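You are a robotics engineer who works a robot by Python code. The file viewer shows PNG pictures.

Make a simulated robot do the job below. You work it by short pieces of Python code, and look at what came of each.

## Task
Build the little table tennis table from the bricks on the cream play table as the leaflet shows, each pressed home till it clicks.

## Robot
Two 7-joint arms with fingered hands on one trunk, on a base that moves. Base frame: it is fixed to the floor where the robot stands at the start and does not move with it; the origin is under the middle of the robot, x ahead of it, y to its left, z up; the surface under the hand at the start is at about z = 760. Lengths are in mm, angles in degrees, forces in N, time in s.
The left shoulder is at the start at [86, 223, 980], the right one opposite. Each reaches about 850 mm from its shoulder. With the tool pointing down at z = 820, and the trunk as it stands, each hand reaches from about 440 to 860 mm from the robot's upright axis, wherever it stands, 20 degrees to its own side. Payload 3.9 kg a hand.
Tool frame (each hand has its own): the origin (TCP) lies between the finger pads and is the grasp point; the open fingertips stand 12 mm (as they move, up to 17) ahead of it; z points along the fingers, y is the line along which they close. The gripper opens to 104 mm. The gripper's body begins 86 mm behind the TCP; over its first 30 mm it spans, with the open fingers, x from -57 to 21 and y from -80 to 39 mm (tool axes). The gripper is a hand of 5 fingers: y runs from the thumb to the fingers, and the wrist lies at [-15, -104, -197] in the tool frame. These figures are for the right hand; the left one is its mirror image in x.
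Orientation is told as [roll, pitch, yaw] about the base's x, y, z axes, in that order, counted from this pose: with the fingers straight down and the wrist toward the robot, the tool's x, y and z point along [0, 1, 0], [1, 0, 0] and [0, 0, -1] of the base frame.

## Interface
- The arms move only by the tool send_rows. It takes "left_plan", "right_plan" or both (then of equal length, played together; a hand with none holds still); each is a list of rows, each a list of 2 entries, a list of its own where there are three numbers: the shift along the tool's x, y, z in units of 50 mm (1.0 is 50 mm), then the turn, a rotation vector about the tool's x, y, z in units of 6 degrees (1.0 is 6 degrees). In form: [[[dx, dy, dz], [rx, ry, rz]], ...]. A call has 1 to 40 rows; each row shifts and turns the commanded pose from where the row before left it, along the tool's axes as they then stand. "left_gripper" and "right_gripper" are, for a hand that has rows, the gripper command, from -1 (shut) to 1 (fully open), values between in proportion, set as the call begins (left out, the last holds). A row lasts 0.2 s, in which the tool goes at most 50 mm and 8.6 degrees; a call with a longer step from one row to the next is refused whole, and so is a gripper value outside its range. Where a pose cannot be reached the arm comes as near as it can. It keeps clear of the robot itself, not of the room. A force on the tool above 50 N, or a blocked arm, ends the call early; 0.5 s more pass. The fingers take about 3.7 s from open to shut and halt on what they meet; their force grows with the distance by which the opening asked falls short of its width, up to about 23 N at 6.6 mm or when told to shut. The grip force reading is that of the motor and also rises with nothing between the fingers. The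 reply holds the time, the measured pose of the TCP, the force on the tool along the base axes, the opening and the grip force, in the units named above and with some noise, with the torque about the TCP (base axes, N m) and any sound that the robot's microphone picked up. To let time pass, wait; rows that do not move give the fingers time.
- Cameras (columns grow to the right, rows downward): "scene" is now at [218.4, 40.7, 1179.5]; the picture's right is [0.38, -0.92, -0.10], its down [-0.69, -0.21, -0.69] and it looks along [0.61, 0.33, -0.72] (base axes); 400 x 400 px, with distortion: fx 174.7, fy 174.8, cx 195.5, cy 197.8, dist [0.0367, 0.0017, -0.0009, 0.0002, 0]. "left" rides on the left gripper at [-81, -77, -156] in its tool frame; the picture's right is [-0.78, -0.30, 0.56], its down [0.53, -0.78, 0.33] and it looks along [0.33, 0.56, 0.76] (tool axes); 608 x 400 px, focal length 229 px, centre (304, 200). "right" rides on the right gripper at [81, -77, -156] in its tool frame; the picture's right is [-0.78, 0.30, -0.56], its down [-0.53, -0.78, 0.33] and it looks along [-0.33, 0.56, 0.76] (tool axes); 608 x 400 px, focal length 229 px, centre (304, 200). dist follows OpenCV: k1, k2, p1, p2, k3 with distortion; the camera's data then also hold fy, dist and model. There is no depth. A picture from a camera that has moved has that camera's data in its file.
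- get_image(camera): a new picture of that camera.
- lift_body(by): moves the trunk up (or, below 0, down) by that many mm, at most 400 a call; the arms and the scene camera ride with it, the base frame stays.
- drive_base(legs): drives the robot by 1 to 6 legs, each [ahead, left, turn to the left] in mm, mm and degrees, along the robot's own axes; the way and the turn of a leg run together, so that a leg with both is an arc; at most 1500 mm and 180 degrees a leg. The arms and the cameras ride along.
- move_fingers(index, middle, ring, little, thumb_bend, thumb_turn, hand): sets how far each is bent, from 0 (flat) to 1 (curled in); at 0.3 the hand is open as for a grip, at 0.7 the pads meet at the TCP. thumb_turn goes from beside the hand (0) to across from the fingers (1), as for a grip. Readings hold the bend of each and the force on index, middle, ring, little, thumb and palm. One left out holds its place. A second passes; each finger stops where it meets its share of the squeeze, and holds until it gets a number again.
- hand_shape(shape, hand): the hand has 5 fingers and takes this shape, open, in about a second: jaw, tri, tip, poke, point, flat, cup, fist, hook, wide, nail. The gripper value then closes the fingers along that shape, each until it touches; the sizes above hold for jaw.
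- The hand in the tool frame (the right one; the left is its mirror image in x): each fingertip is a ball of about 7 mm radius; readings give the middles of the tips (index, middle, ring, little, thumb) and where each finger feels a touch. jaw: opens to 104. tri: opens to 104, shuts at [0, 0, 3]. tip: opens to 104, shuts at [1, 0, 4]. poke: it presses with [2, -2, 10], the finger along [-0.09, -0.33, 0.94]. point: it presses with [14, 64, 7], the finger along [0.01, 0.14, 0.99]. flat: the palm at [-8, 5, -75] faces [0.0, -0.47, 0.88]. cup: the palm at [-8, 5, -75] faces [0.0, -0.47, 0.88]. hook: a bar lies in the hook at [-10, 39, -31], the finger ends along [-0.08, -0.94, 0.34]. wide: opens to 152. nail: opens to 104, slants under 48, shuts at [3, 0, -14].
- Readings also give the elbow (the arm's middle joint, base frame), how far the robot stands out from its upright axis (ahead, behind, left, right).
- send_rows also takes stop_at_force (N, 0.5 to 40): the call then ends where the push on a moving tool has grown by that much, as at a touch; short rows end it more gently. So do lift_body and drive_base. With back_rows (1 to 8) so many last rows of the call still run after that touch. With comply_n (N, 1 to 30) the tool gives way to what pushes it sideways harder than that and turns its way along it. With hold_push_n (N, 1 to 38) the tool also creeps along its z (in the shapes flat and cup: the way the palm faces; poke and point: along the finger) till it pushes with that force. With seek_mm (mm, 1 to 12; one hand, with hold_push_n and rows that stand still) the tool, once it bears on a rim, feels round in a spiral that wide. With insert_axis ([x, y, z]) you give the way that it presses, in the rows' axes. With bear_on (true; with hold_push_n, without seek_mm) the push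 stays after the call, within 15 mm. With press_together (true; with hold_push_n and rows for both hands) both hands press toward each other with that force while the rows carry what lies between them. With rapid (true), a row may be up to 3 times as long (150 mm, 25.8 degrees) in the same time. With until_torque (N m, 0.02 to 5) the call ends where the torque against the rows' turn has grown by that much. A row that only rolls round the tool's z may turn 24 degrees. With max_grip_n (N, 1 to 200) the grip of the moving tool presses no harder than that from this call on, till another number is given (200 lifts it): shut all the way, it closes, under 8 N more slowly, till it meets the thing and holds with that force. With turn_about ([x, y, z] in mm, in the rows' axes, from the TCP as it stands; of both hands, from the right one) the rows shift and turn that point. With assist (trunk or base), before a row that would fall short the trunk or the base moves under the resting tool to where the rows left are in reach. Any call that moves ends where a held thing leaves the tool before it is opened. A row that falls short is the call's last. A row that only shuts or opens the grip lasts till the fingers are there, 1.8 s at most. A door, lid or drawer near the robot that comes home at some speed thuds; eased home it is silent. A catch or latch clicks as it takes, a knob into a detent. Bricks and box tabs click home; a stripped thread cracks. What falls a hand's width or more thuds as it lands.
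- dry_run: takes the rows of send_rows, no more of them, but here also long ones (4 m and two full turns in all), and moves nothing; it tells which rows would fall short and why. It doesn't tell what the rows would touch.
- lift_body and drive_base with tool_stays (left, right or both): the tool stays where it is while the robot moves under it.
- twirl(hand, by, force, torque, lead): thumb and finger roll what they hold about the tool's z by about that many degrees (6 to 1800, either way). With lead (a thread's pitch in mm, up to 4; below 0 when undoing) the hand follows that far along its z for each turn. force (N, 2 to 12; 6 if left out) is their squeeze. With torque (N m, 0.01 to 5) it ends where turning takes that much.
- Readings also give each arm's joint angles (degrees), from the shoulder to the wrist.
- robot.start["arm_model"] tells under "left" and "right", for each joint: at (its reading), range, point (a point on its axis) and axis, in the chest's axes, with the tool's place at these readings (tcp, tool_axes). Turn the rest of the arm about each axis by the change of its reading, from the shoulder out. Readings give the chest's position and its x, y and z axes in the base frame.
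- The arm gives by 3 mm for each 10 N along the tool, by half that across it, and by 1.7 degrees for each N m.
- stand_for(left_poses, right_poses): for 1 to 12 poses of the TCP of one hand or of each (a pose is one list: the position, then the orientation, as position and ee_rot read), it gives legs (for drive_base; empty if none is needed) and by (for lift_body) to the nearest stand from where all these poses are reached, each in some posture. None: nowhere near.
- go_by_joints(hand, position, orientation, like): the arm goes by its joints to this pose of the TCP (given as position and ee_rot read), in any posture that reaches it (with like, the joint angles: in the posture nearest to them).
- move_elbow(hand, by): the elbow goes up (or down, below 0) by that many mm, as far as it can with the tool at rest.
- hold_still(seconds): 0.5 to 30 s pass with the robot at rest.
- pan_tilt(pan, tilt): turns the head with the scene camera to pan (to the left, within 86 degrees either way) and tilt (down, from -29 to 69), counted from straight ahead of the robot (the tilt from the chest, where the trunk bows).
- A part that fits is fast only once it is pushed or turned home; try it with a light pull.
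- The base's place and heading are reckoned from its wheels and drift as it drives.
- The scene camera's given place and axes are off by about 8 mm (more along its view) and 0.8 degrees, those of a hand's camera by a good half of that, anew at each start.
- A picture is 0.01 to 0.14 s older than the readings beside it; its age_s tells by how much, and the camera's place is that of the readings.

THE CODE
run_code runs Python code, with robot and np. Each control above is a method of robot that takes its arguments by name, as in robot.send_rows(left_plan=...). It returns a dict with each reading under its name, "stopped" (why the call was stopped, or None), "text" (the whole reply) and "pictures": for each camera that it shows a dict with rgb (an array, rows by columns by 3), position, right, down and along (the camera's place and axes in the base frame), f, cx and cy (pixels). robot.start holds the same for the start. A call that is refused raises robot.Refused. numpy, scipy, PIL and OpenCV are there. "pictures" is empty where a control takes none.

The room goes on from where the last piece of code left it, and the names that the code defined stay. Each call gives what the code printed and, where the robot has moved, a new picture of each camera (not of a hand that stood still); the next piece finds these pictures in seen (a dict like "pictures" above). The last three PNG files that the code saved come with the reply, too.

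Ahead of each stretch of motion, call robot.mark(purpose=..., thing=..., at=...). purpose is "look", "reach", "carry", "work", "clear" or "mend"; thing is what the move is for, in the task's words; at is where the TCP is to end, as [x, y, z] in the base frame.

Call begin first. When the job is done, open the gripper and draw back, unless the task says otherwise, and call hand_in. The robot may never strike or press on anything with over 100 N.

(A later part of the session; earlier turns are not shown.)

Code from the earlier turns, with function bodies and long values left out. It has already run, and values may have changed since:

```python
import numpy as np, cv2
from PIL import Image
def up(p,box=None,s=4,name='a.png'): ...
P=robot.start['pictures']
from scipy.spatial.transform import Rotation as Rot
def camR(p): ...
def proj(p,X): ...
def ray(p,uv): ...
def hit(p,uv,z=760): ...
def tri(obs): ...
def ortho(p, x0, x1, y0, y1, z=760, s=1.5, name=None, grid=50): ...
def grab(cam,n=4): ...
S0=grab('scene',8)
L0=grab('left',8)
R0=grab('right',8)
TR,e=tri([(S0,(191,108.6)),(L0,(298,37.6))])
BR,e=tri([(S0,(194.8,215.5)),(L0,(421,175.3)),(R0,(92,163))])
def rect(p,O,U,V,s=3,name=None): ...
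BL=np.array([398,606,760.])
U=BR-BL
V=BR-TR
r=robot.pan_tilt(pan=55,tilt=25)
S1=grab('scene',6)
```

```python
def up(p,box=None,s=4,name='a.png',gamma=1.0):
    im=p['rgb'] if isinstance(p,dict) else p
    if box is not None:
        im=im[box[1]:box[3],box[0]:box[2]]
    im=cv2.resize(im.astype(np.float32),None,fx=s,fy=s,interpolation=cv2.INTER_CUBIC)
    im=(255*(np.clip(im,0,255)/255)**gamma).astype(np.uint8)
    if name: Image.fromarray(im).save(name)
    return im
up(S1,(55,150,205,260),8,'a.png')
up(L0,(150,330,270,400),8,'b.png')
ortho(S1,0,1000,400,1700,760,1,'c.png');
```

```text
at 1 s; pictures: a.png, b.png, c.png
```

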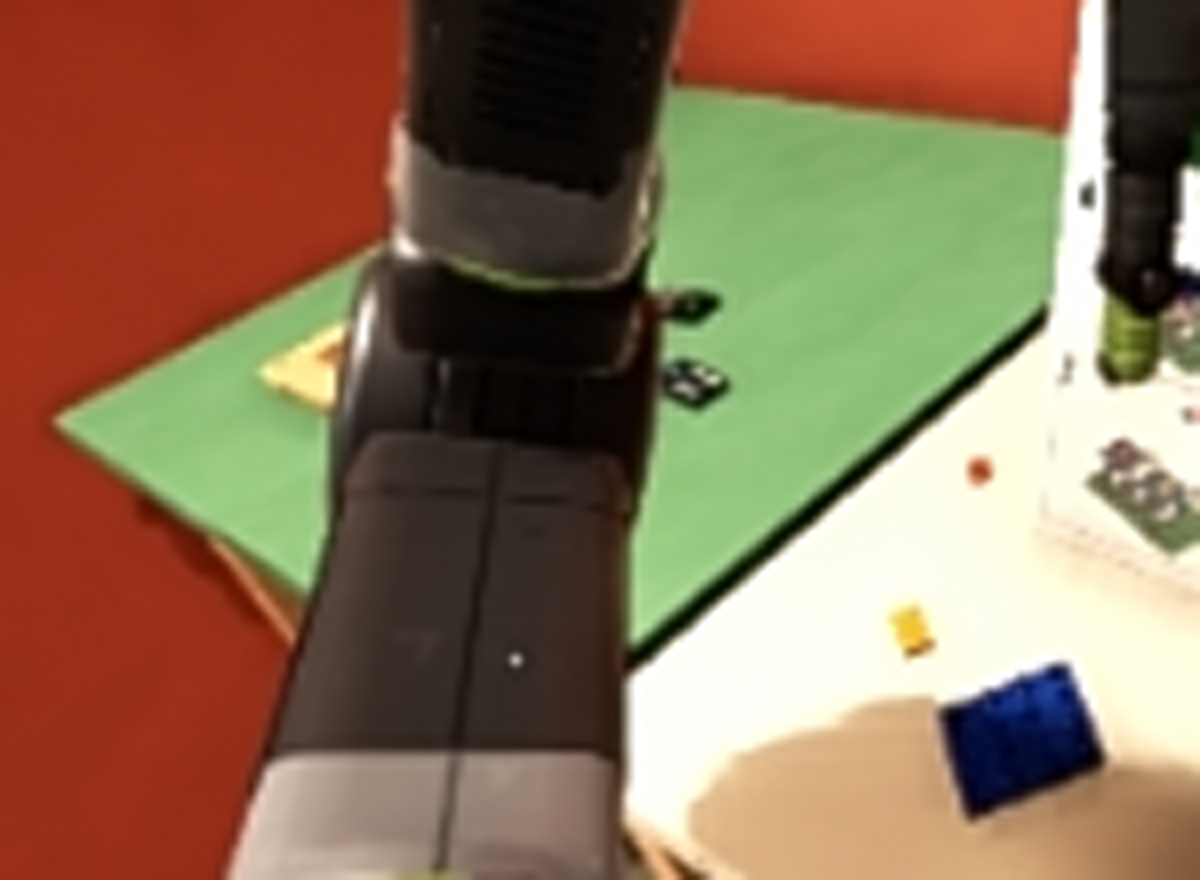

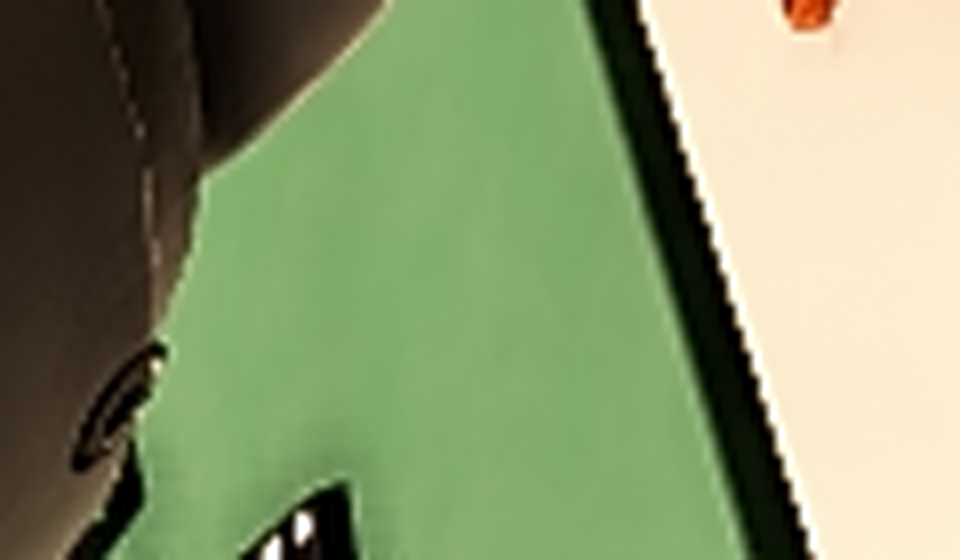

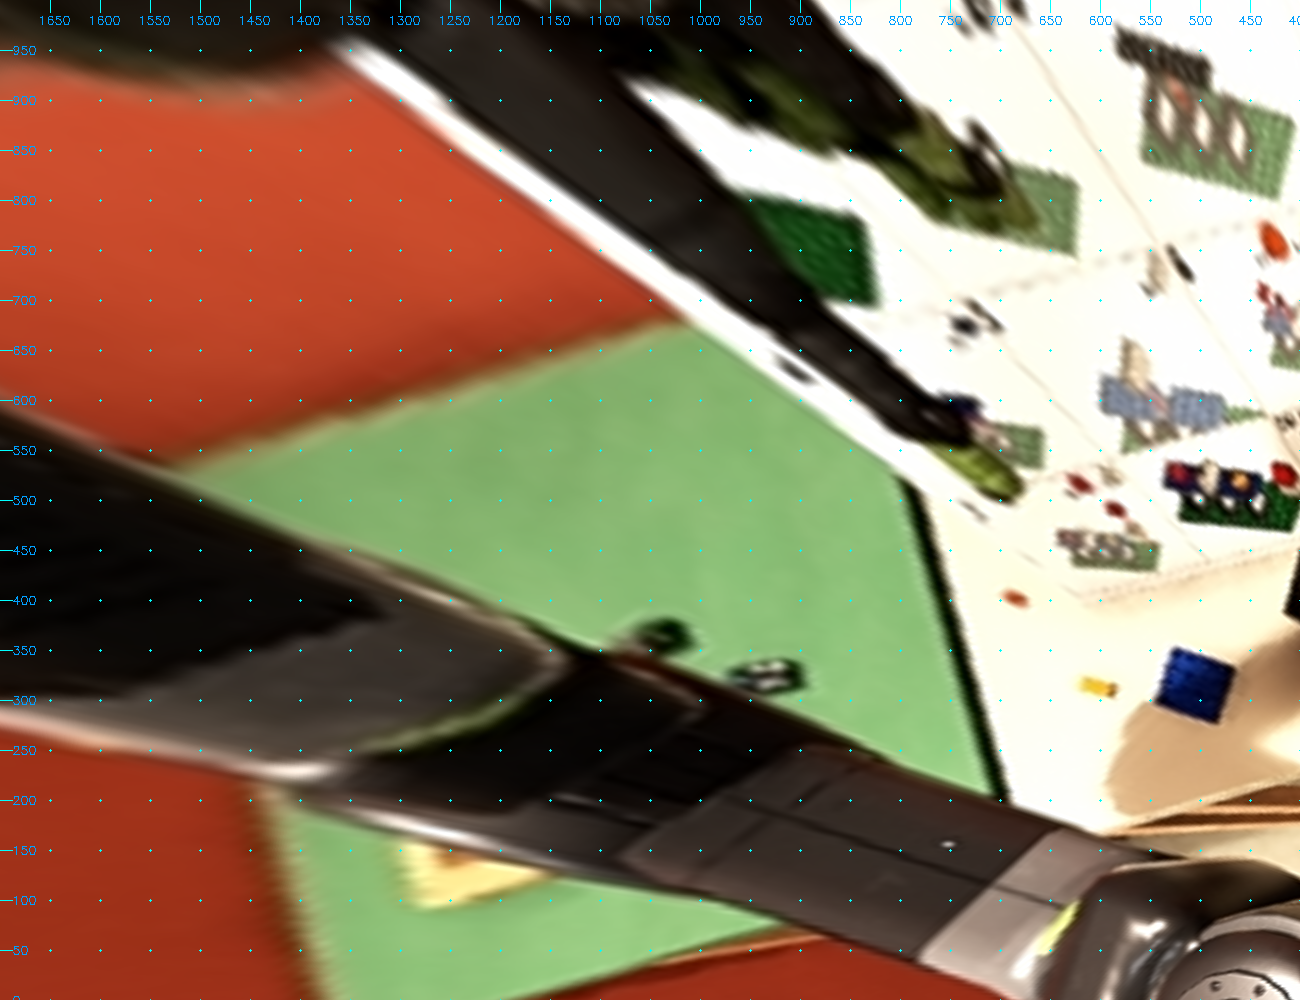

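```python
from scipy.spatial.transform import Slerp
from scipy.optimize import least_squares
RREF=np.array([[0,1,0],[1,0,0],[0,0,-1.]]).T
def Rof(rpy): return Rot.from_euler('xyz',rpy,degrees=True).as_matrix()@RREF
def rpyof(R): return Rot.from_matrix(R@RREF.T).as_euler('xyz',degrees=True)
ST=dict(r)
def upd(r):
    for k,v in r.items():
        if k!='pictures': ST[k]=v
    return r
def pose(h): return np.array(ST[h+'_position'],float),Rof(ST[h+'_ee_rot'])
def path(p0,R0,wps,v=40,w=7.5,blend=25,ease=True):
    # wps: list of (pos, rpy or R); dense polyline, rounded corners, eased ends
    Ps=[np.array(p0,float)];Rs=[R0]
    for p,o in wps:
        Ps.append(np.array(p,float)); Rs.append(Rs[-1] if o is None else (np.array(o) if np.ndim(o)==2 else Rof(o)))
    T=[0]
    for i in range(1,len(Ps)):
        a=np.degrees(Rot.from_matrix(Rs[i-1].T@Rs[i]).magnitude())
        T.append(T[-1]+max(np.linalg.norm(Ps[i]-Ps[i-1])/v,a/w,1e-3))
    T=np.array(T);Ps=np.array(Ps);sl=Slerp(T,Rot.from_matrix(Rs))
    def lin(t): return np.array([np.interp(t,T,Ps[:,k]) for k in range(3)])
    def at(t):
        for i in range(1,len(T)-1):
            b=min(blend/v,(T[i]-T[i-1])/2,(T[i+1]-T[i])/2)
            if b>0 and abs(t-T[i])<b:
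                u=(t-T[i]+b)/(2*b)
                return (1-u)**2*lin(T[i]-b)+2*u*(1-u)*Ps[i]+u*u*lin(T[i]+b)
        return lin(t)
    tot=T[-1]
    if ease and tot>1.5:
        n=int(np.ceil(tot+1.6)); wts=np.ones(n); wts[0]=wts[-1]=0.4
        if n>3: wts[1]=wts[-2]=0.8
    else:
        n=max(1,int(np.ceil(tot))); wts=np.ones(n)
    ts=np.minimum(np.cumsum(wts)/wts.sum()*tot,tot)
    return [(at(t),sl(t).as_matrix()) for t in ts]
def torows(p0,R0,pl):
    rows=[];p,R=np.array(p0,float),R0
    for q,Q in pl:
        rows.append([(R.T@(q-p)/50).tolist(),(np.degrees(Rot.from_matrix(R.T@Q).as_rotvec())/6).tolist()]);p,R=q,Q
    return rows
def plan(h,wps,**k):
    p0,R0=pose(h); return torows(p0,R0,path(p0,R0,wps,**k))
ZR=[[0,0,0],[0,0,0]]
def brief(r,hs=('left','right')):
    print('t',r.get('time_s'),'stopped:',r['stopped'])
    for h in hs:
        print(h,r[h+'_position'],r[h+'_ee_rot'],'F',r[h+'_ft_force'],'T',r[h+'_ft_torque'],'gap',r[h+'_finger_gap'],'gf',r[h+'_gripper_force'],'ff',r[h+'_finger forces'])
        print('   tips',r[h+'_fingertips'],'\n   q',r[h+'_joint angles'],'elbow',r[h+'_elbow'])
    std=set(robot.start.keys())
    for ln in r['text'].split('\n'):
        if ln.split(':')[0] not in std: print('  >>',ln)
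def go(h,wps,grip=None,v=40,w=7.5,blend=25,tail=0,quiet=False,**k):
    rows=plan(h,wps,v=v,w=w,blend=blend)+[ZR]*tail
    a={h+'_plan':rows}
    if grip is not None: a[h+'_gripper']=grip
    r=upd(robot.send_rows(**a,**k))
    if not quiet: brief(r,(h,))
    return r
def dry(h,wps,**k):
    r=robot.dry_run(**{h+'_plan':plan(h,wps,**k)}); print(r['text']); return r
def gv(mm): return float(np.clip(mm/52-1,-1,1))
up(L0,(340,235,400,305),14,'a.png',0.6)
up(S0,(108,205,158,250),18,'b.png',0.6)
a=up(L0,(390,0,445,35),14,None,0.6);b=up(R0,(265,90,320,135),14,None,0.6)
Image.fromarray(np.vstack([a,b])).save('c.png')
dry('left',[((400,400,920),(0,0,-10)),((400,370,850),(0,0,-105)),((400,370,795),None)]);
dry('left',[((400,400,920),(0,0,0)),((400,370,850),(0,0,75)),((400,370,795),None)]);
```

```text
every row is in reach
left fingertips at the last pose, as now bent (base frame): [[379.0, 315.0, 794.0], [395.0, 310.0, 793.0], [411.0, 304.0, 797.0], [427.0, 303.0, 816.0], [415.0, 427.0, 795.0]]
every row is in reach
left fingertips at the last pose, as now bent (base frame): [[421.0, 424.0, 794.0], [405.0, 429.0, 793.0], [389.0, 435.0, 797.0], [373.0, 436.0, 816.0], [385.0, 313.0, 795.0]]
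at 1 s; pictures: scene, a.png, b.png, c.png
```

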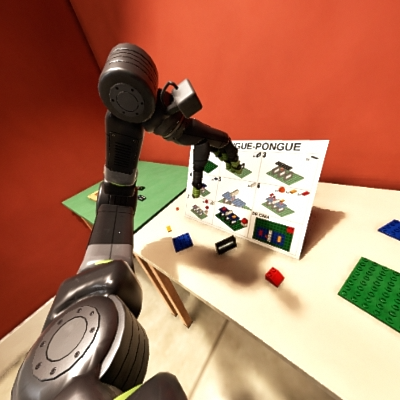

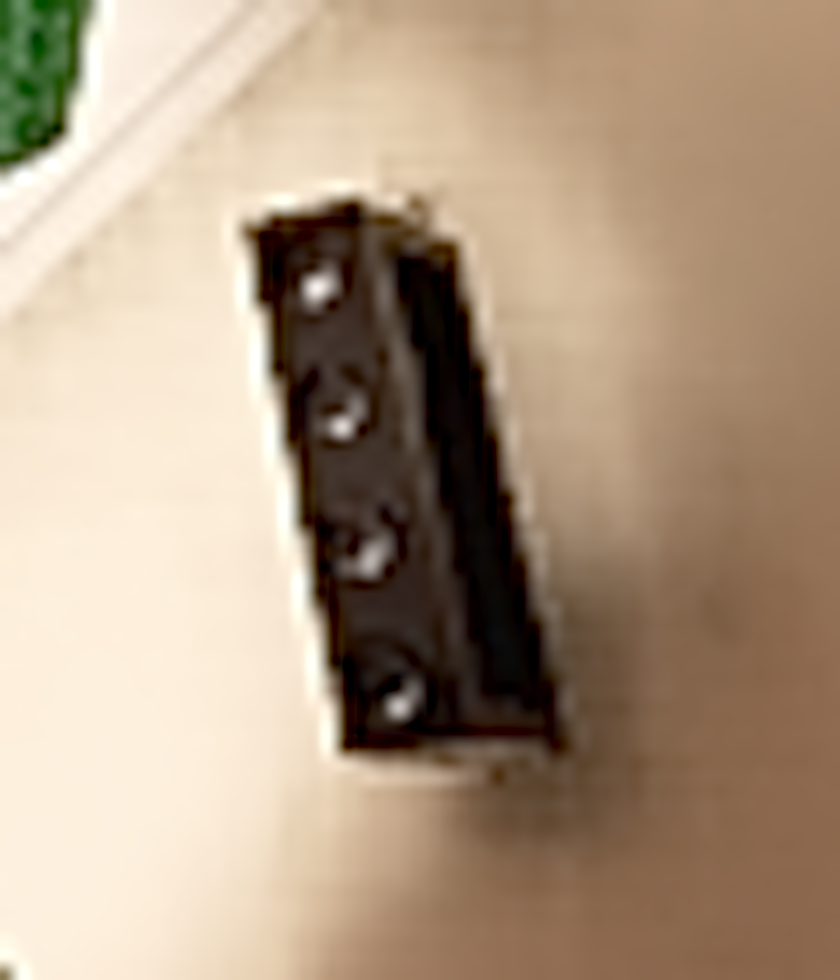

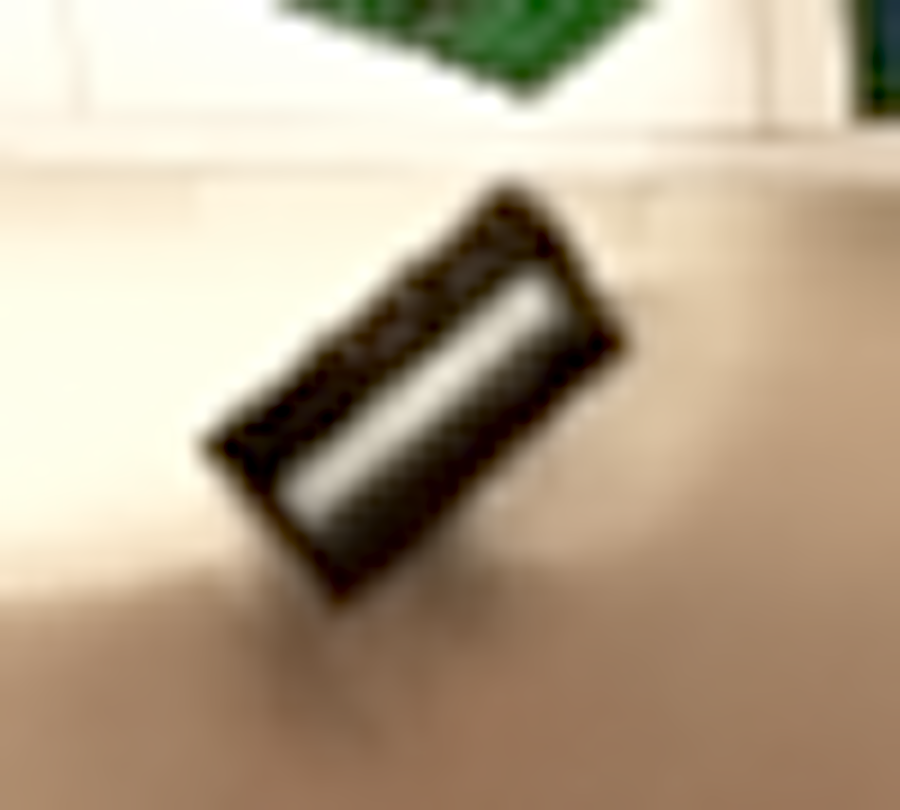

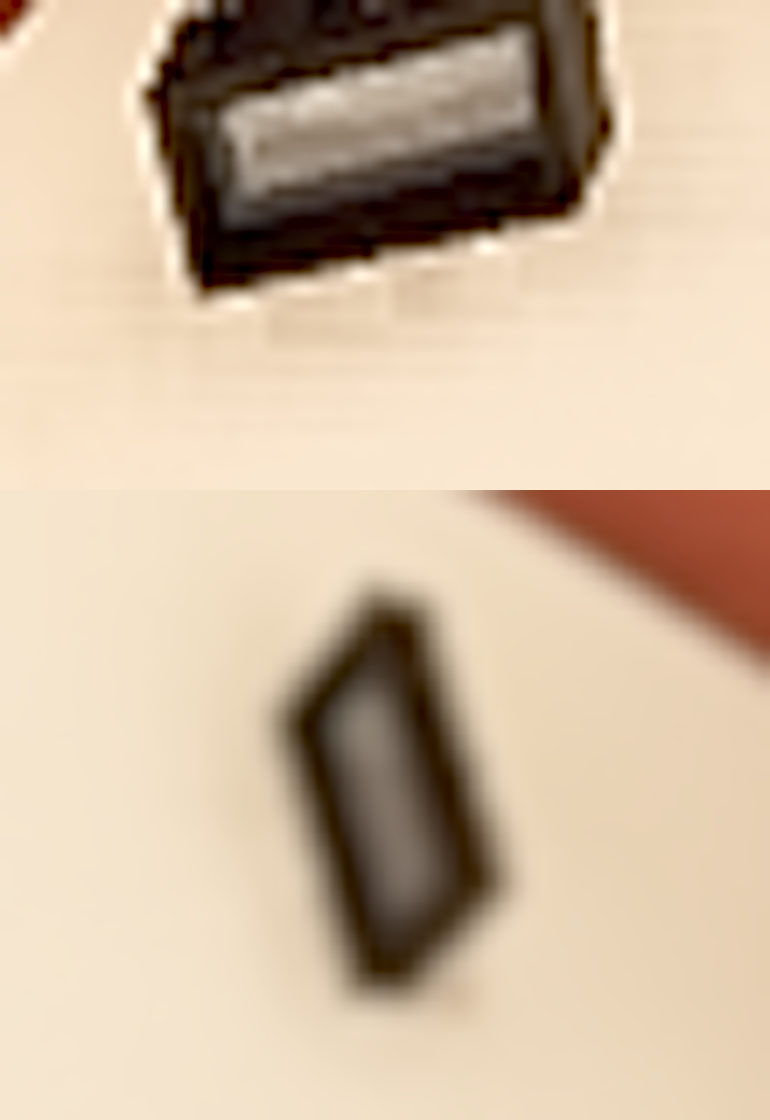

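```python
print(hit(L0,[(362.2,254.8),(368,284.3)],801))
robot.mark(purpose="reach",thing="first black window brick",at=[394,366,855])
r=go('left',[((392,368,855),(0,0,-15))],tail=1)
robot.mark(purpose="look",thing="leaflet and baseplate",at=[392,368,855])
upd(robot.pan_tilt(pan=20,tilt=28))
L1=grab('left',6);S2=grab('scene',6)
rect(L1,TR-U,U,V,3,'a.png');rect(S2,TR-U,U,V,3,'b.png');up(L1,None,2,'c.png',0.7);
```

```text
[[419.8354296  356.03881688 801.        ]
 [374.7027642  368.36350278 801.        ]]
t 3.6 stopped: None
left [389.6, 367.6, 858.4] [0.3, 0.0, -14.8] F [-0.7, -0.8, -0.1] T [0.01, -0.01, 0.01] gap 103.8 gf 0.1 ff [0.1, 0.0, 0.0, 0.1, 0.1, 0.0]
   tips [[-5.2, 58.1, 3.3], [11.1, 59.0, 4.9], [27.9, 60.3, -0.2], [43.5, 57.1, -19.2], [0.0, -59.0, 2.2]] 
   q [82.9, 105.7, -53.6, 133.7, 93.2, -60.8, 18.2] elbow [23.8, 543.0, 1018.5]
  >> left joints allow a turn about the tool's z of: [200.0, -60.0]
at 5 s; pictures: scene, left, a.png, b.png, c.png
```

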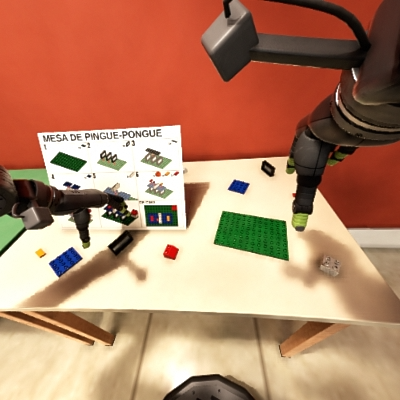

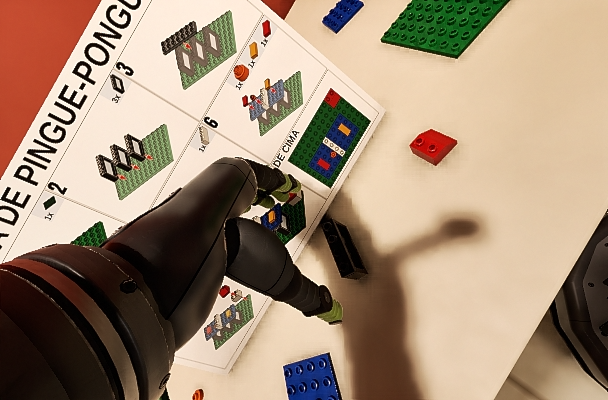

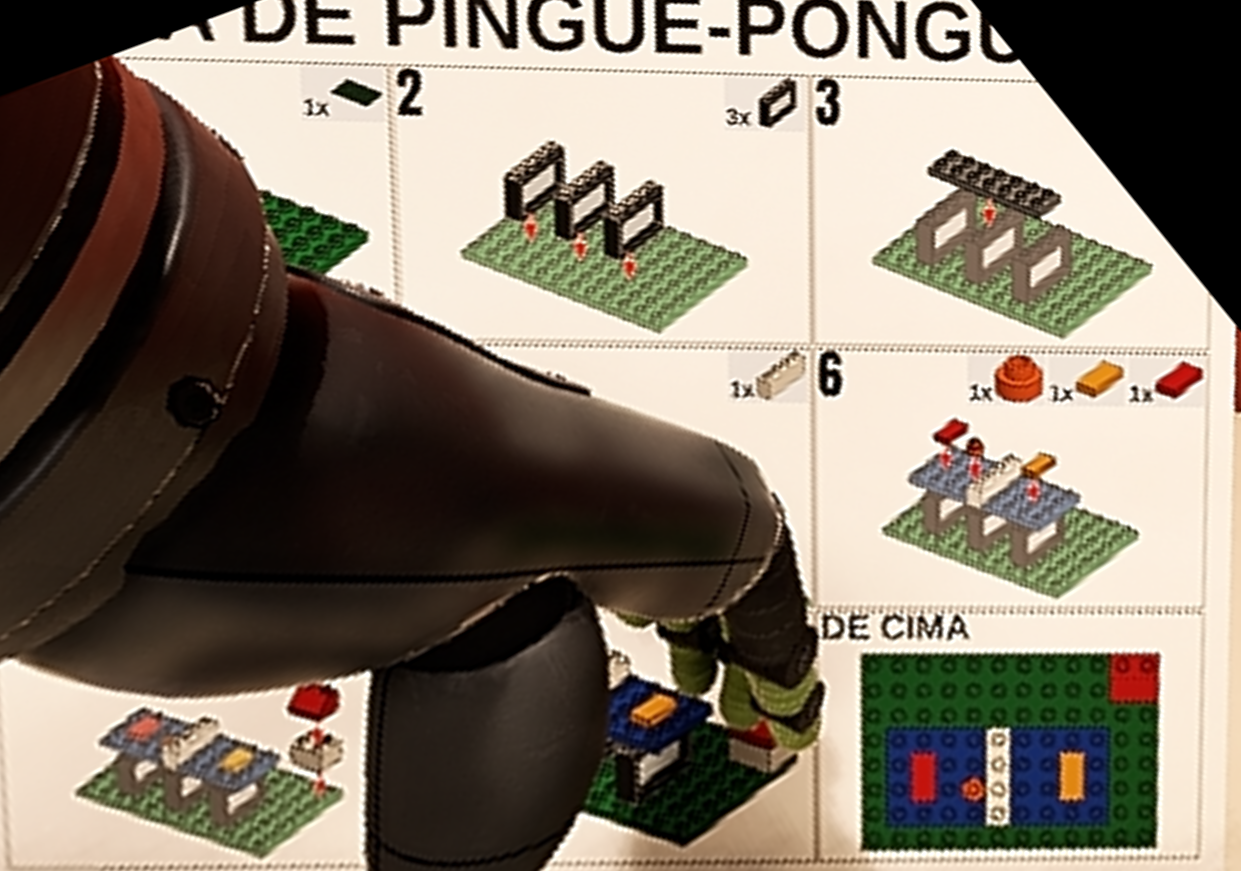

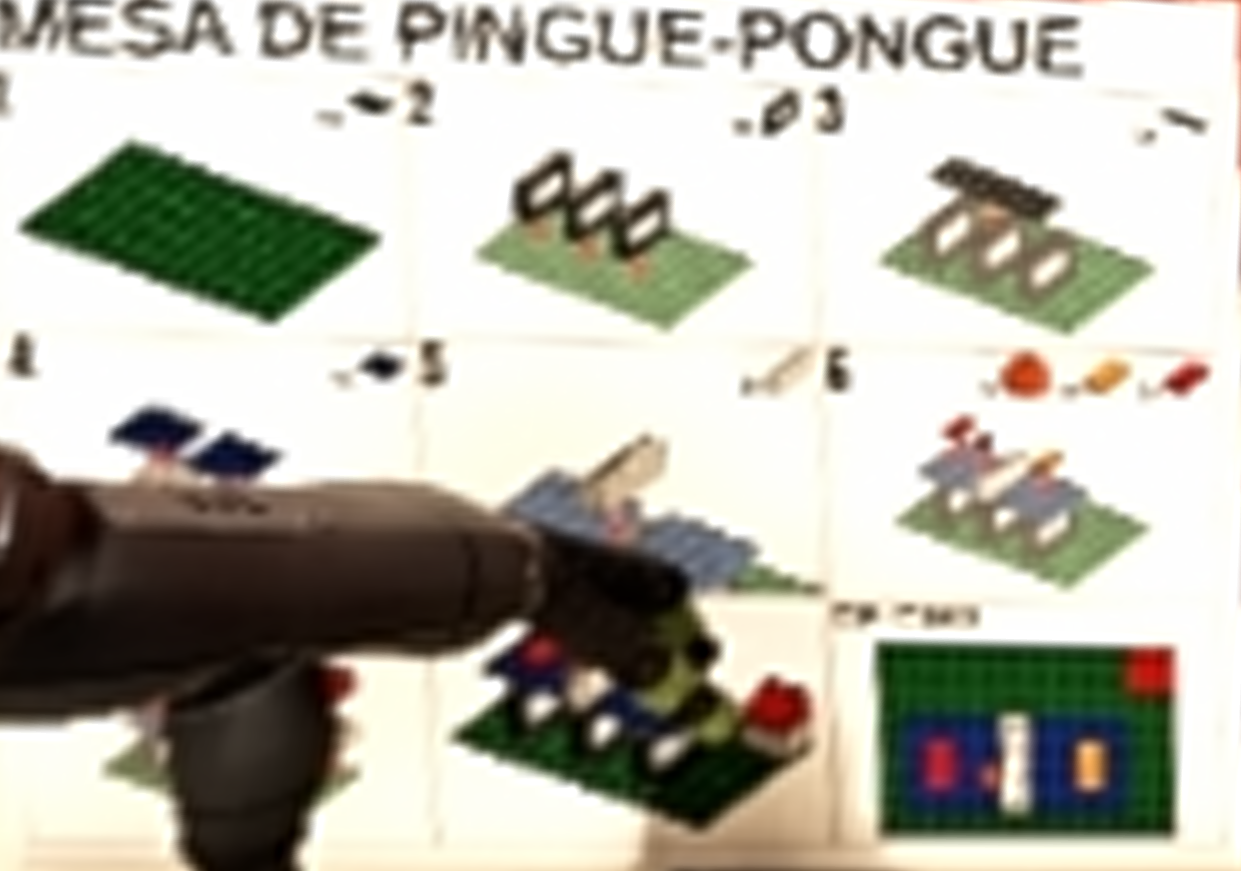

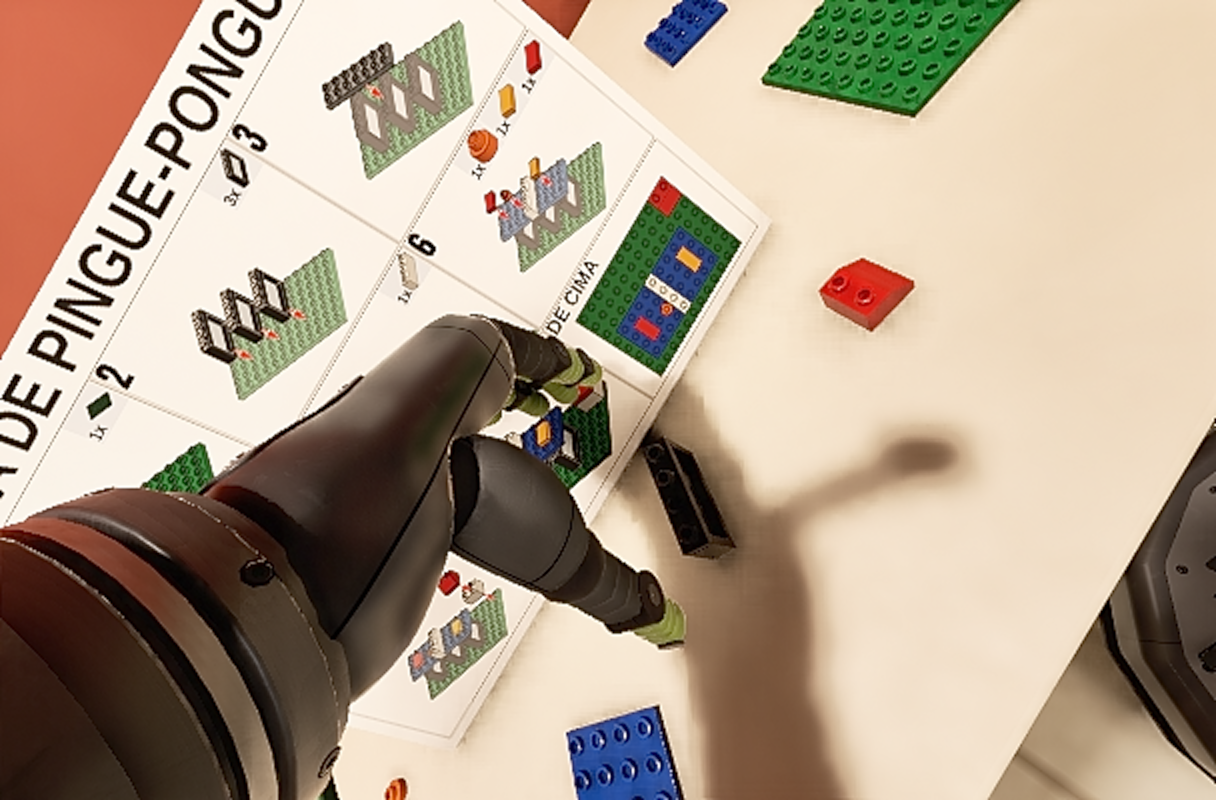

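```python
print(L1['r'].keys())
RL=rect(L1,TR-U,U,V,12)
def panel(box,corn,boxes,name,hz=None):
    x0,y0,x1,y1=[4*b for b in box]; im=RL[y0:y1,x0:x1].copy()
    Lc,Fc,Rc=[np.array(c)*4.-[x0,y0] for c in corn]
    ex=(Fc-Lc)/12; ey=(Rc-Fc)/8
    sx=np.hypot(ex[0],ey[0]); sy=np.hypot(ex[1],ey[1]); ez=np.array([0.012,-1])*np.sqrt(sx**2-sy**2)/16
    def pr(c,r,z): return tuple(np.round(Lc+c*ex+r*ey+z*ez).astype(int))
    for c0,c1,r0,r1,z0,z1 in boxes:
        for a,b in [((c0,r0,z0),(c1,r0,z0)),((c1,r0,z0),(c1,r1,z0)),((c0,r0,z1),(c1,r0,z1)),((c1,r0,z1),(c1,r1,z1)),((c0,r0,z1),(c0,r1,z1)),((c0,r1,z1),(c1,r1,z1)),((c0,r0,z0),(c0,r0,z1)),((c1,r0,z0),(c1,r0,z1)),((c1,r1,z0),(c1,r1,z1))]:
            cv2.line(im,pr(*a),pr(*b),(0,0,255),1)
    Image.fromarray(im).save(name)
W=[(c,c+1,1,5,0,38.4) for c in (2,5,8)]
panel((860,135,1170,345),[(872,259),(1063,334),(1153,265)],W+[(2,9,2,4,68,74.4),(0,12,0,8,-4,0)],'a.png')
panel((450,130,760,345),[(460,250),(659,328),(748,258)],[(c,c+1,1,5,30,68.4) for c in (2,5,8)]+[(0,12,0,8,-4,0)],'b.png')
Image.fromarray(RL[4*640:4*860,4*850:4*1170]).save('c.png')
```

```text
dict_keys(['stopped', 'text', 'taken'])
at 5 s; pictures: a.png, b.png, c.png
```

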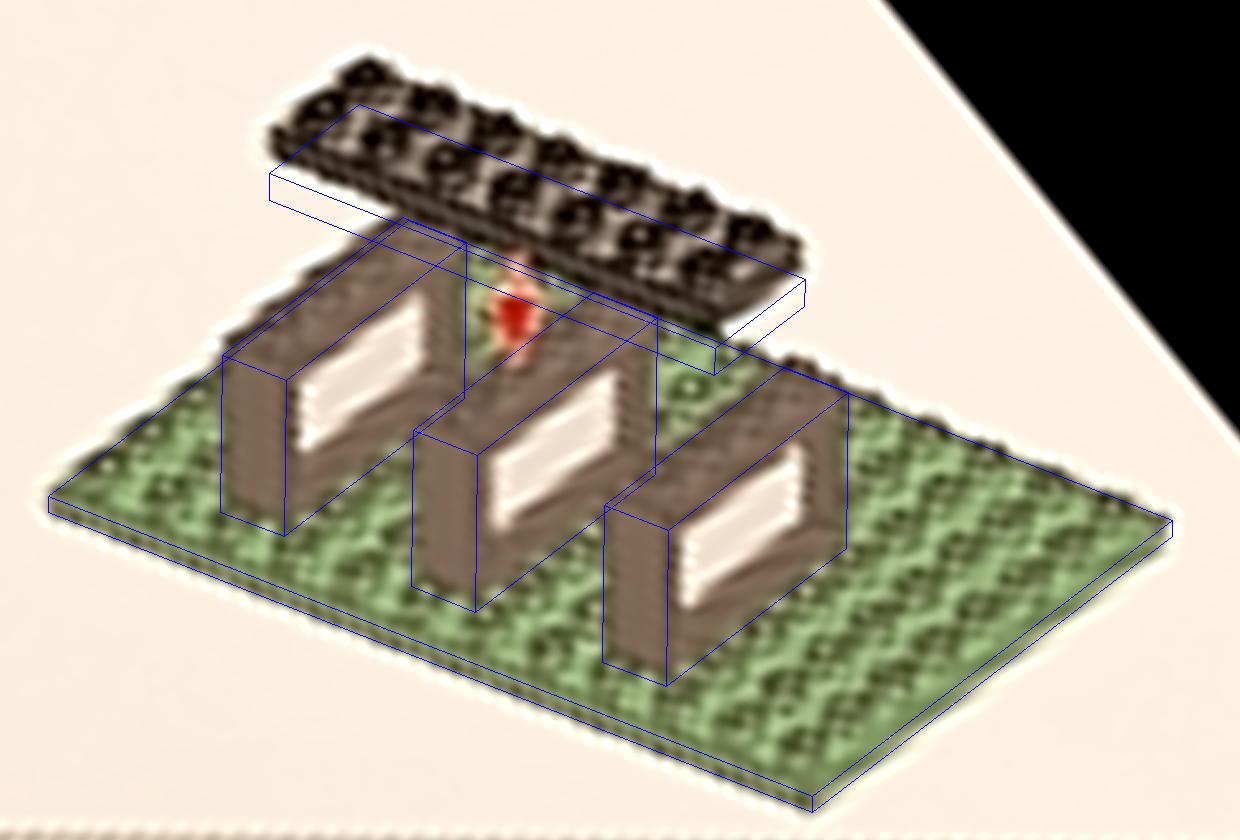

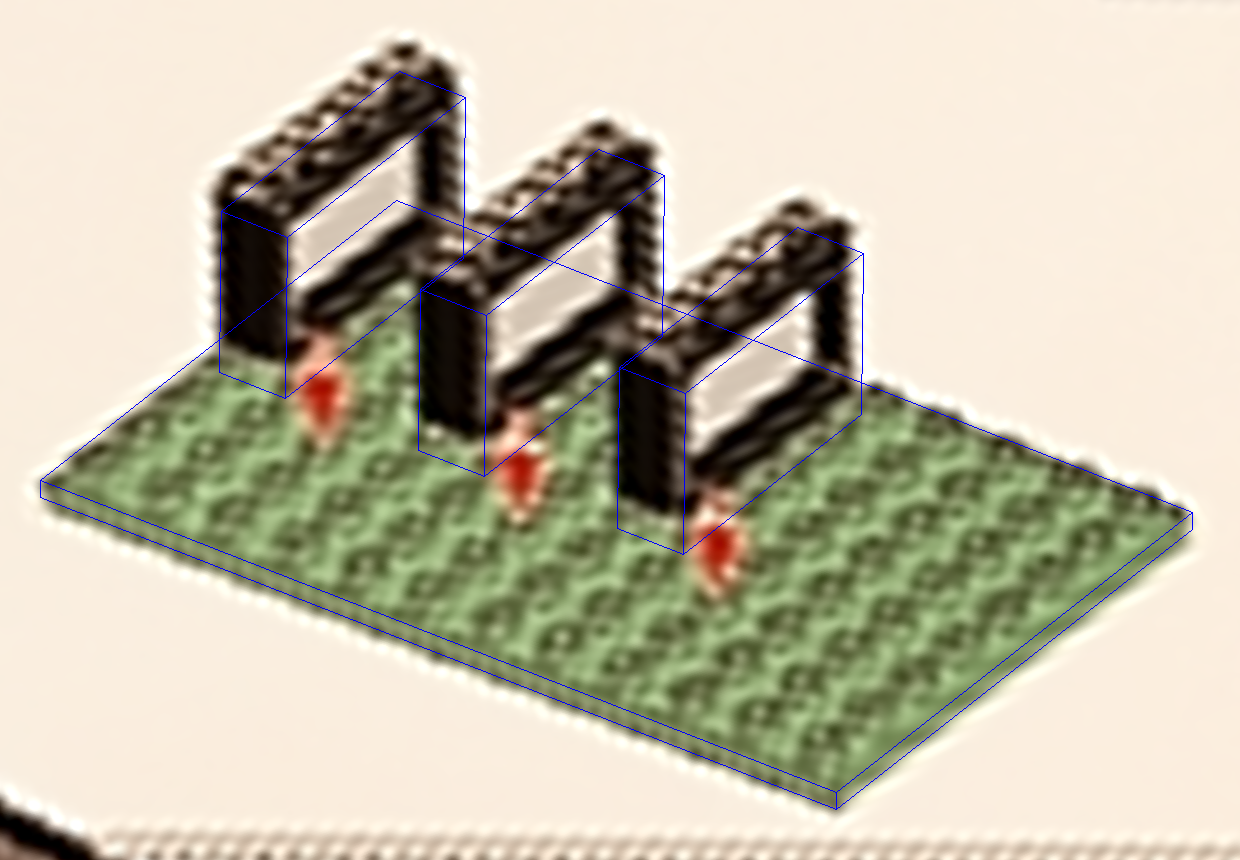

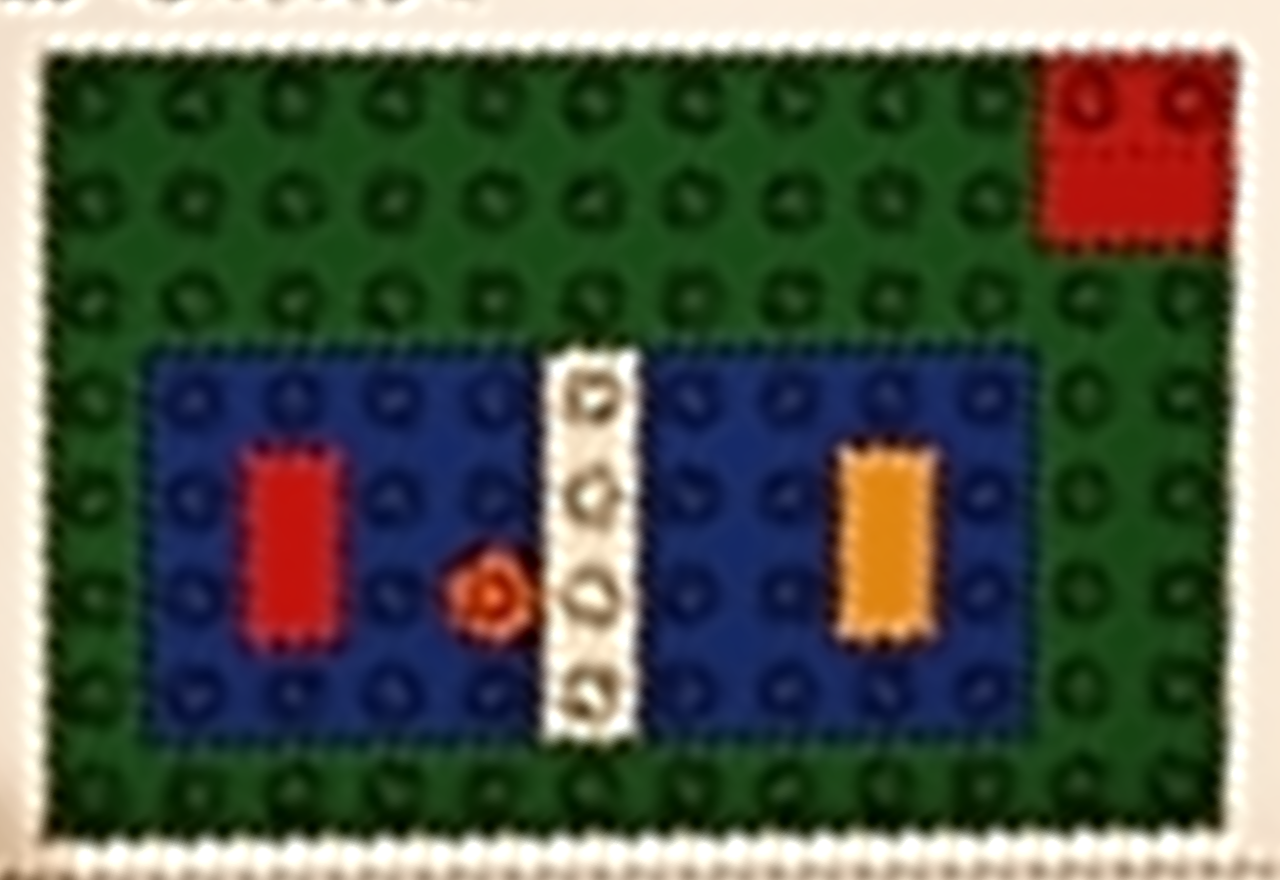

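```python
from scipy.ndimage import map_coordinates, gaussian_filter1d
from scipy.spatial import ConvexHull
CAL={'left':np.zeros(7),'right':np.zeros(7),'scene':np.zeros(7)}  # dt(3) mm, drot(3) deg, edge bias px
for q,c in [(S0,'scene'),(S1,'scene'),(S2,'scene'),(L0,'left'),(L1,'left'),(R0,'right')]: q['cam']=c
_grab=grab
def grab(cam,n=5):
    q=_grab(cam,n); q['cam']=cam; q['st']=dict(ST); return q
def cal(p,c=None):
    c=CAL[p['cam']] if c is None else c
    R=camR(p); u,_,vt=np.linalg.svd(R); R=u@vt
    q=dict(p); q['position']=p['position']+c[:3]@R
    R2=Rot.from_rotvec(np.radians(c[3:6])).as_matrix().T@R
    q['right'],q['down'],q['along']=R2
    if p['cam']!='scene': q['cx']=303.5;q['cy']=199.5
    return q
def poly(V,studs=(),sh=3.4):
    V=np.array(V,float);H=ConvexHull(V);planes=[]
    for e in H.equations:
        if not any(np.allclose(e,f,atol=1e-6) for f in planes): planes.append(e)
    planes=np.array(planes);on=np.abs(V@planes[:,:3].T+planes[:,3])<1e-5;E=[]
    for i in range(len(V)):
        for j in range(i):
            f=np.where(on[i]&on[j])[0]
            if len(f)==2:E.append((i,j,f[0],f[1]))
    return dict(V=V,planes=planes,E=E,studs=np.array(studs,float).reshape(-1,3),sh=sh)
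def brick(nx,ny,h,studs=True,gap=0.2):
    a,b=nx*8-gap,ny*8-gap
    st=[((i-(nx-1)/2)*16,(j-(ny-1)/2)*16,h) for i in range(nx) for j in range(ny)] if studs else []
    return poly([(x,y,z) for x in(-a,a) for y in(-b,b) for z in(0,h)],st)
# model axes: x along the baseplate's short side (away), y along the long side (left)
M={'base':brick(8,12,3.2),'win':brick(4,1,38.4),'blue':brick(4,4,6.4),'black':brick(2,7,6.4),'net':brick(4,1,19.2),'tile':brick(2,1,6.4,False),'clear':brick(2,2,19.2)}
a=15.8
M['slope']=poly([(x,y,z) for y in(-a,a) for x,z in[(-a,0),(a,0),(a,19.2),(0,19.2),(-a,3.4)]],[(8,-8,19.2),(8,8,19.2)])
def TRof(ps):
    return np.array(ps[:3],float),Rot.from_euler('xyz',ps[3:6],degrees=True).as_matrix()
def blocked(m,c,X,studs=True,body=True,mg=0.0):
    # do segments from camera c to X (model frame) hit the model?
    D=X-c;out=np.zeros(len(X),bool)
    if body:
        n=m['planes'][:,:3];d=m['planes'][:,3]-mg
        den=D@n.T;num=-(c@n.T+d)
        with np.errstate(divide='ignore',invalid='ignore'): t=num/den
        t0=np.where(den<0,t,-np.inf).max(1);t1=np.where(den>0,t,np.inf).min(1)
        out|=(t0<t1)&(t0<0.995)&(t1>0)
    if studs and len(m['studs']):
        for hz in (m['sh'],m['sh']/2):
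            z=m['studs'][0,2]+hz;t=(z-c[2])/D[:,2];Q=c[:2]+D[:,:2]*t[:,None]
            dd=np.linalg.norm(Q[:,None]-m['studs'][None,:,:2],axis=2).min(1)
            out|=(dd<4.8+1.8)&(t<1)&(t>0)
    return out
def samples(p,m,ps,step=2.0,inner=False,occ=()):
    t,R=TRof(ps);c=R.T@(p['position']-t);fr=m['planes'][:,:3]@c+m['planes'][:,3]>0
    cen=proj(p,t+R@m['V'].mean(0));Xs=[];Ns=[];Ss=[]
    for i,j,f,g in m['E']:
        sil=fr[f]!=fr[g]
        if not(sil or(inner and fr[f] and fr[g])):continue
        A,B=m['V'][i],m['V'][j];a,b=proj(p,np.array([t+R@A,t+R@B]));L=np.linalg.norm(b-a)
        if L<4 or L>2000:continue
        k=max(1,int((L-3)/step));u=(1.5+(np.arange(k)+.5)/k*(L-3))/L
        n=np.array([(b-a)[1],-(b-a)[0]])/L
        if n@((a+b)/2-cen)<0:n=-n
        Xs.append(A+u[:,None]*(B-A));Ns.append(np.tile(n,(k,1)));Ss.append(np.full(k,float(sil)))
    if not Xs:return np.zeros((0,3)),np.zeros((0,2)),np.zeros(0)
    X=np.vstack(Xs);N=np.vstack(Ns);S=np.hstack(Ss)
    ok=~blocked(m,c,X,body=False);Wd=X@R.T+t;uv=proj(p,Wd);h,w=p['rgb'].shape[:2]
    ok&=(uv[:,0]>4)&(uv[:,0]<w-5)&(uv[:,1]>4)&(uv[:,1]<h-5)
    for m2,ps2 in occ:
        t2,R2=TRof(ps2);ok&=~blocked(m2,R2.T@(p['position']-t2),(Wd-t2)@R2)
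    if p.get('mask') is not None:
        ii=np.clip(np.round(uv).astype(int),0,[w-1,h-1]);ok&=~p['mask'][ii[:,1],ii[:,0]]
    return X[ok],N[ok],S[ok]
def findedge(p,uv,N,rad=4,thr=8):
    s=np.arange(-rad-2,rad+2.01,0.25);T=np.c_[-N[:,1],N[:,0]];o=np.array([-1,0,1.])
    Q=uv[:,None,None]+s[None,:,None,None]*N[:,None,None]+o[None,None,:,None]*T[:,None,None]
    pr=np.stack([map_coordinates(p['rgb'][...,k].astype(np.float32),[Q[...,1],Q[...,0]],order=1,mode='nearest').mean(2) for k in range(3)],-1)
    g=np.linalg.norm(gaussian_filter1d(pr,2.4,axis=1,order=1),axis=2)*4
    gw=g*np.exp(-0.5*(s/rad/1.0)**2);gw[:,np.abs(s)>rad]=0
    pk=np.zeros_like(g,bool);pk[:,1:-1]=(g[:,1:-1]>=g[:,:-2])&(g[:,1:-1]>=g[:,2:]);gw=gw*pk
    k=np.clip(gw.argmax(1),1,len(s)-2);i=np.arange(len(k))
    a,b,c=g[i,k-1],g[i,k],g[i,k+1];d=s[k]+0.25*0.5*(a-c)/np.minimum(a-2*b+c,-1e-6)
    return uv+d[:,None]*N,(gw[i,k]>thr)
OB={}
def fit(obs,free,cams=(),rads=(6,4,2.5,2,1.5),inner=False,prior=(4,4,4,.5,.5,.5,.3),verbose=True,sharez=(),pp=None,thr=8):
    # obs: list of (picture, object name[, occluder names]); free: {name: indices}
    keys=[(n,i) for n,ix in free.items() for i in ix]+[(c,i) for c in cams for i in range(7)]
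    def get(): return np.array([OB[n]['ps'][i] if n in OB else CAL[n][i] for n,i in keys]+([OB[sharez[0]]['ps'][2]] if sharez else []))
    def put(x):
        for (n,i),v in zip(keys,x):(OB[n]['ps'] if n in OB else CAL[n])[i]=v
        for n in sharez:OB[n]['ps'][2]=x[-1]
    for rad in rads:
        D=[]
        for ob in obs:
            p,n=ob[:2];q=cal(p);o=OB[n];occ=[(OB[k]['m'],OB[k]['ps']) for k in (ob[2] if len(ob)>2 else []) if k!=n]
            X,N,S=samples(q,o['m'],o['ps'],inner=inner,occ=occ)
            if len(X)==0:continue
            t,R=TRof(o['ps']);e,ok=findedge(q,proj(q,X@R.T+t),N,rad,thr);D.append((p,n,X[ok],N[ok],S[ok],e[ok]))
        def res(x,split=False):
            put(x);out=[];cc={}
            for p,n,X,N,S,e in D:
                if id(p) not in cc:cc[id(p)]=cal(p)
                t,R=TRof(OB[n]['ps']);out.append((((proj(cc[id(p)],X@R.T+t)-e)*N).sum(1)+S*CAL[p['cam']][6]))
            if split:return out
            r=np.hstack(out);sc=max(0.3,rad/6);r=np.sign(r)*np.sqrt(np.log1p((r/sc)**2))*sc/0.5
            pr=[CAL[c]/np.array(prior) for c in cams]
            if pp is not None: pr.append(np.atleast_1d(pp()))
            return np.hstack([r]+pr)
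        s=least_squares(res,get(),diff_step=None,x_scale=1.0,max_nfev=30);put(s.x)
    if verbose:
        for d,r in zip(D,res(s.x,True)):
            if len(r):print(' ',d[0]['cam'],d[1],len(r),'med %.2f'%np.median(np.abs(r)),'in %.2f'%np.mean(np.abs(r)<.5),end=';')
        print()
        sd=np.sqrt(np.diag(np.linalg.pinv(s.jac.T@s.jac)))
        for n in free:print(n,np.round(OB[n]['ps'],2),'sd',np.round([v for k,v in zip(keys,sd) if k[0]==n],2))
        for c in cams:print(c,np.round(CAL[c],2),'sd',np.round([v for k,v in zip(keys,sd) if k[0]==c],2))
    return D
def show(p,names,name=None,size=700,mg=14,gamma=0.65,D=None,focus=None,pts=None):
    q=cal(p);al=np.vstack([proj(q,OB[n]['m']['V']@TRof(OB[n]['ps'])[1].T+OB[n]['ps'][:3]) for n in (focus or names)])
    h,w=p['rgb'].shape[:2];al=np.clip(al,0,[w,h]);c=(al.min(0)+al.max(0))/2;r=(al.max(0)-al.min(0)).max()/2+mg;s=size/(2*r);o=c-r
    im=cv2.warpAffine(p['rgb'].astype(np.float32),np.array([[s,0,-o[0]*s],[0,s,-o[1]*s]]),(size,size),flags=cv2.INTER_CUBIC)
    im=(255*(np.clip(im,0,255)/255)**gamma).astype(np.uint8)
    f=lambda X:np.round((proj(q,X)-o)*s*16).clip(-1e6,1e6).astype(np.int32)
    for n in names:
        m=OB[n]['m'];t,R=TRof(OB[n]['ps']);cc=R.T@(q['position']-t);fr=m['planes'][:,:3]@cc+m['planes'][:,3]>0
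        for i,j,a,b in m['E']:
            if fr[a] or fr[b]:cv2.polylines(im,[f(m['V'][[i,j]]@R.T+t)],False,(0,255,255),1,cv2.LINE_AA,4)
        th=np.linspace(0,2*np.pi,24)
        for st in m['studs']:cv2.polylines(im,[f((st+np.c_[4.8*np.cos(th),4.8*np.sin(th),0*th+m['sh']])@R.T+t)],True,(255,0,255),1,cv2.LINE_AA,4)
    for d in (D or []):
        if d[0] is p:
            for e in d[5]:cv2.circle(im,tuple(np.round((e-o)*s).astype(int)),1,(255,255,0),-1)
    if pts is not None:
        for X in pts:
            rr=7*q['f']/((X-q['position'])@q['along'])*s;cv2.circle(im,tuple(f(X)//16),int(rr),(255,128,0),1)
    if name:Image.fromarray(im).save(name)
    return im
def tile(ims,name,nc=2):
    while len(ims)%nc:ims=ims+[np.zeros_like(ims[0])]
    Image.fromarray(np.vstack([np.hstack(ims[i:i+nc]) for i in range(0,len(ims),nc)])).save(name)
def ob(n,m,x,y,yaw,z=760.):OB[n]=dict(m=M[m],ps=np.array([x,y,z,0,0,yaw],float))
ob('base','base',549,18,2);ob('winA','win',397.3,362.2,-15.3);ob('blueA','blue',314,489,-17);ob('blueB','blue',744,87,-10);ob('slope','slope',417,215,90)
D=fit([(L0,'base'),(L1,'base'),(L0,'winA'),(L1,'winA'),(L0,'blueA'),(L1,'blueA'),(L0,'blueB'),(L1,'blueB'),(L0,'slope'),(L1,'slope')],{n:[0,1,5] for n in OB},['left'],sharez=list(OB))
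tile([show(L0,['base'],D=D),show(L1,['base'],D=D),show(L0,['winA'],D=D),show(L1,['winA'],D=D)],'a.png')
tile([show(L0,['slope'],D=D),show(L1,['slope'],D=D),show(L0,['blueA'],D=D),show(L1,['blueA'],D=D)],'b.png')
```

```text
left base 149 med 0.10 in 0.69;  left base 83 med 0.07 in 0.92;  left winA 39 med 0.24 in 0.95;  left winA 62 med 0.14 in 0.94;  left blueA 57 med 0.12 in 1.00;  left blueA 49 med 0.07 in 1.00;  left blueB 36 med 0.19 in 1.00;  left blueB 25 med 0.06 in 0.96;  left slope 32 med 0.12 in 0.81;  left slope 47 med 0.15 in 0.68;
base [539.52  20.39 751.61   0.     0.     1.75] sd [2.83 1.73 0.46]
winA [391.96 367.7  751.61   0.     0.   -15.29] sd [1.3  1.56 0.55]
blueA [305.57 499.17 751.61   0.     0.   -18.23] sd [1.85 1.91 0.52]
blueB [739.83  87.82 751.61   0.     0.   -10.99] sd [2.38 2.53 0.8 ]
slope [410.84 217.26 751.61   0.     0.    92.85] sd [1.59 1.68 0.79]
left [ 5.26  3.57 -5.21 -0.48 -0.56  0.66 -0.05] sd [2.67 2.36 3.25 0.26 0.2  0.35 0.05]
at 5 s; pictures: a.png, b.png
```

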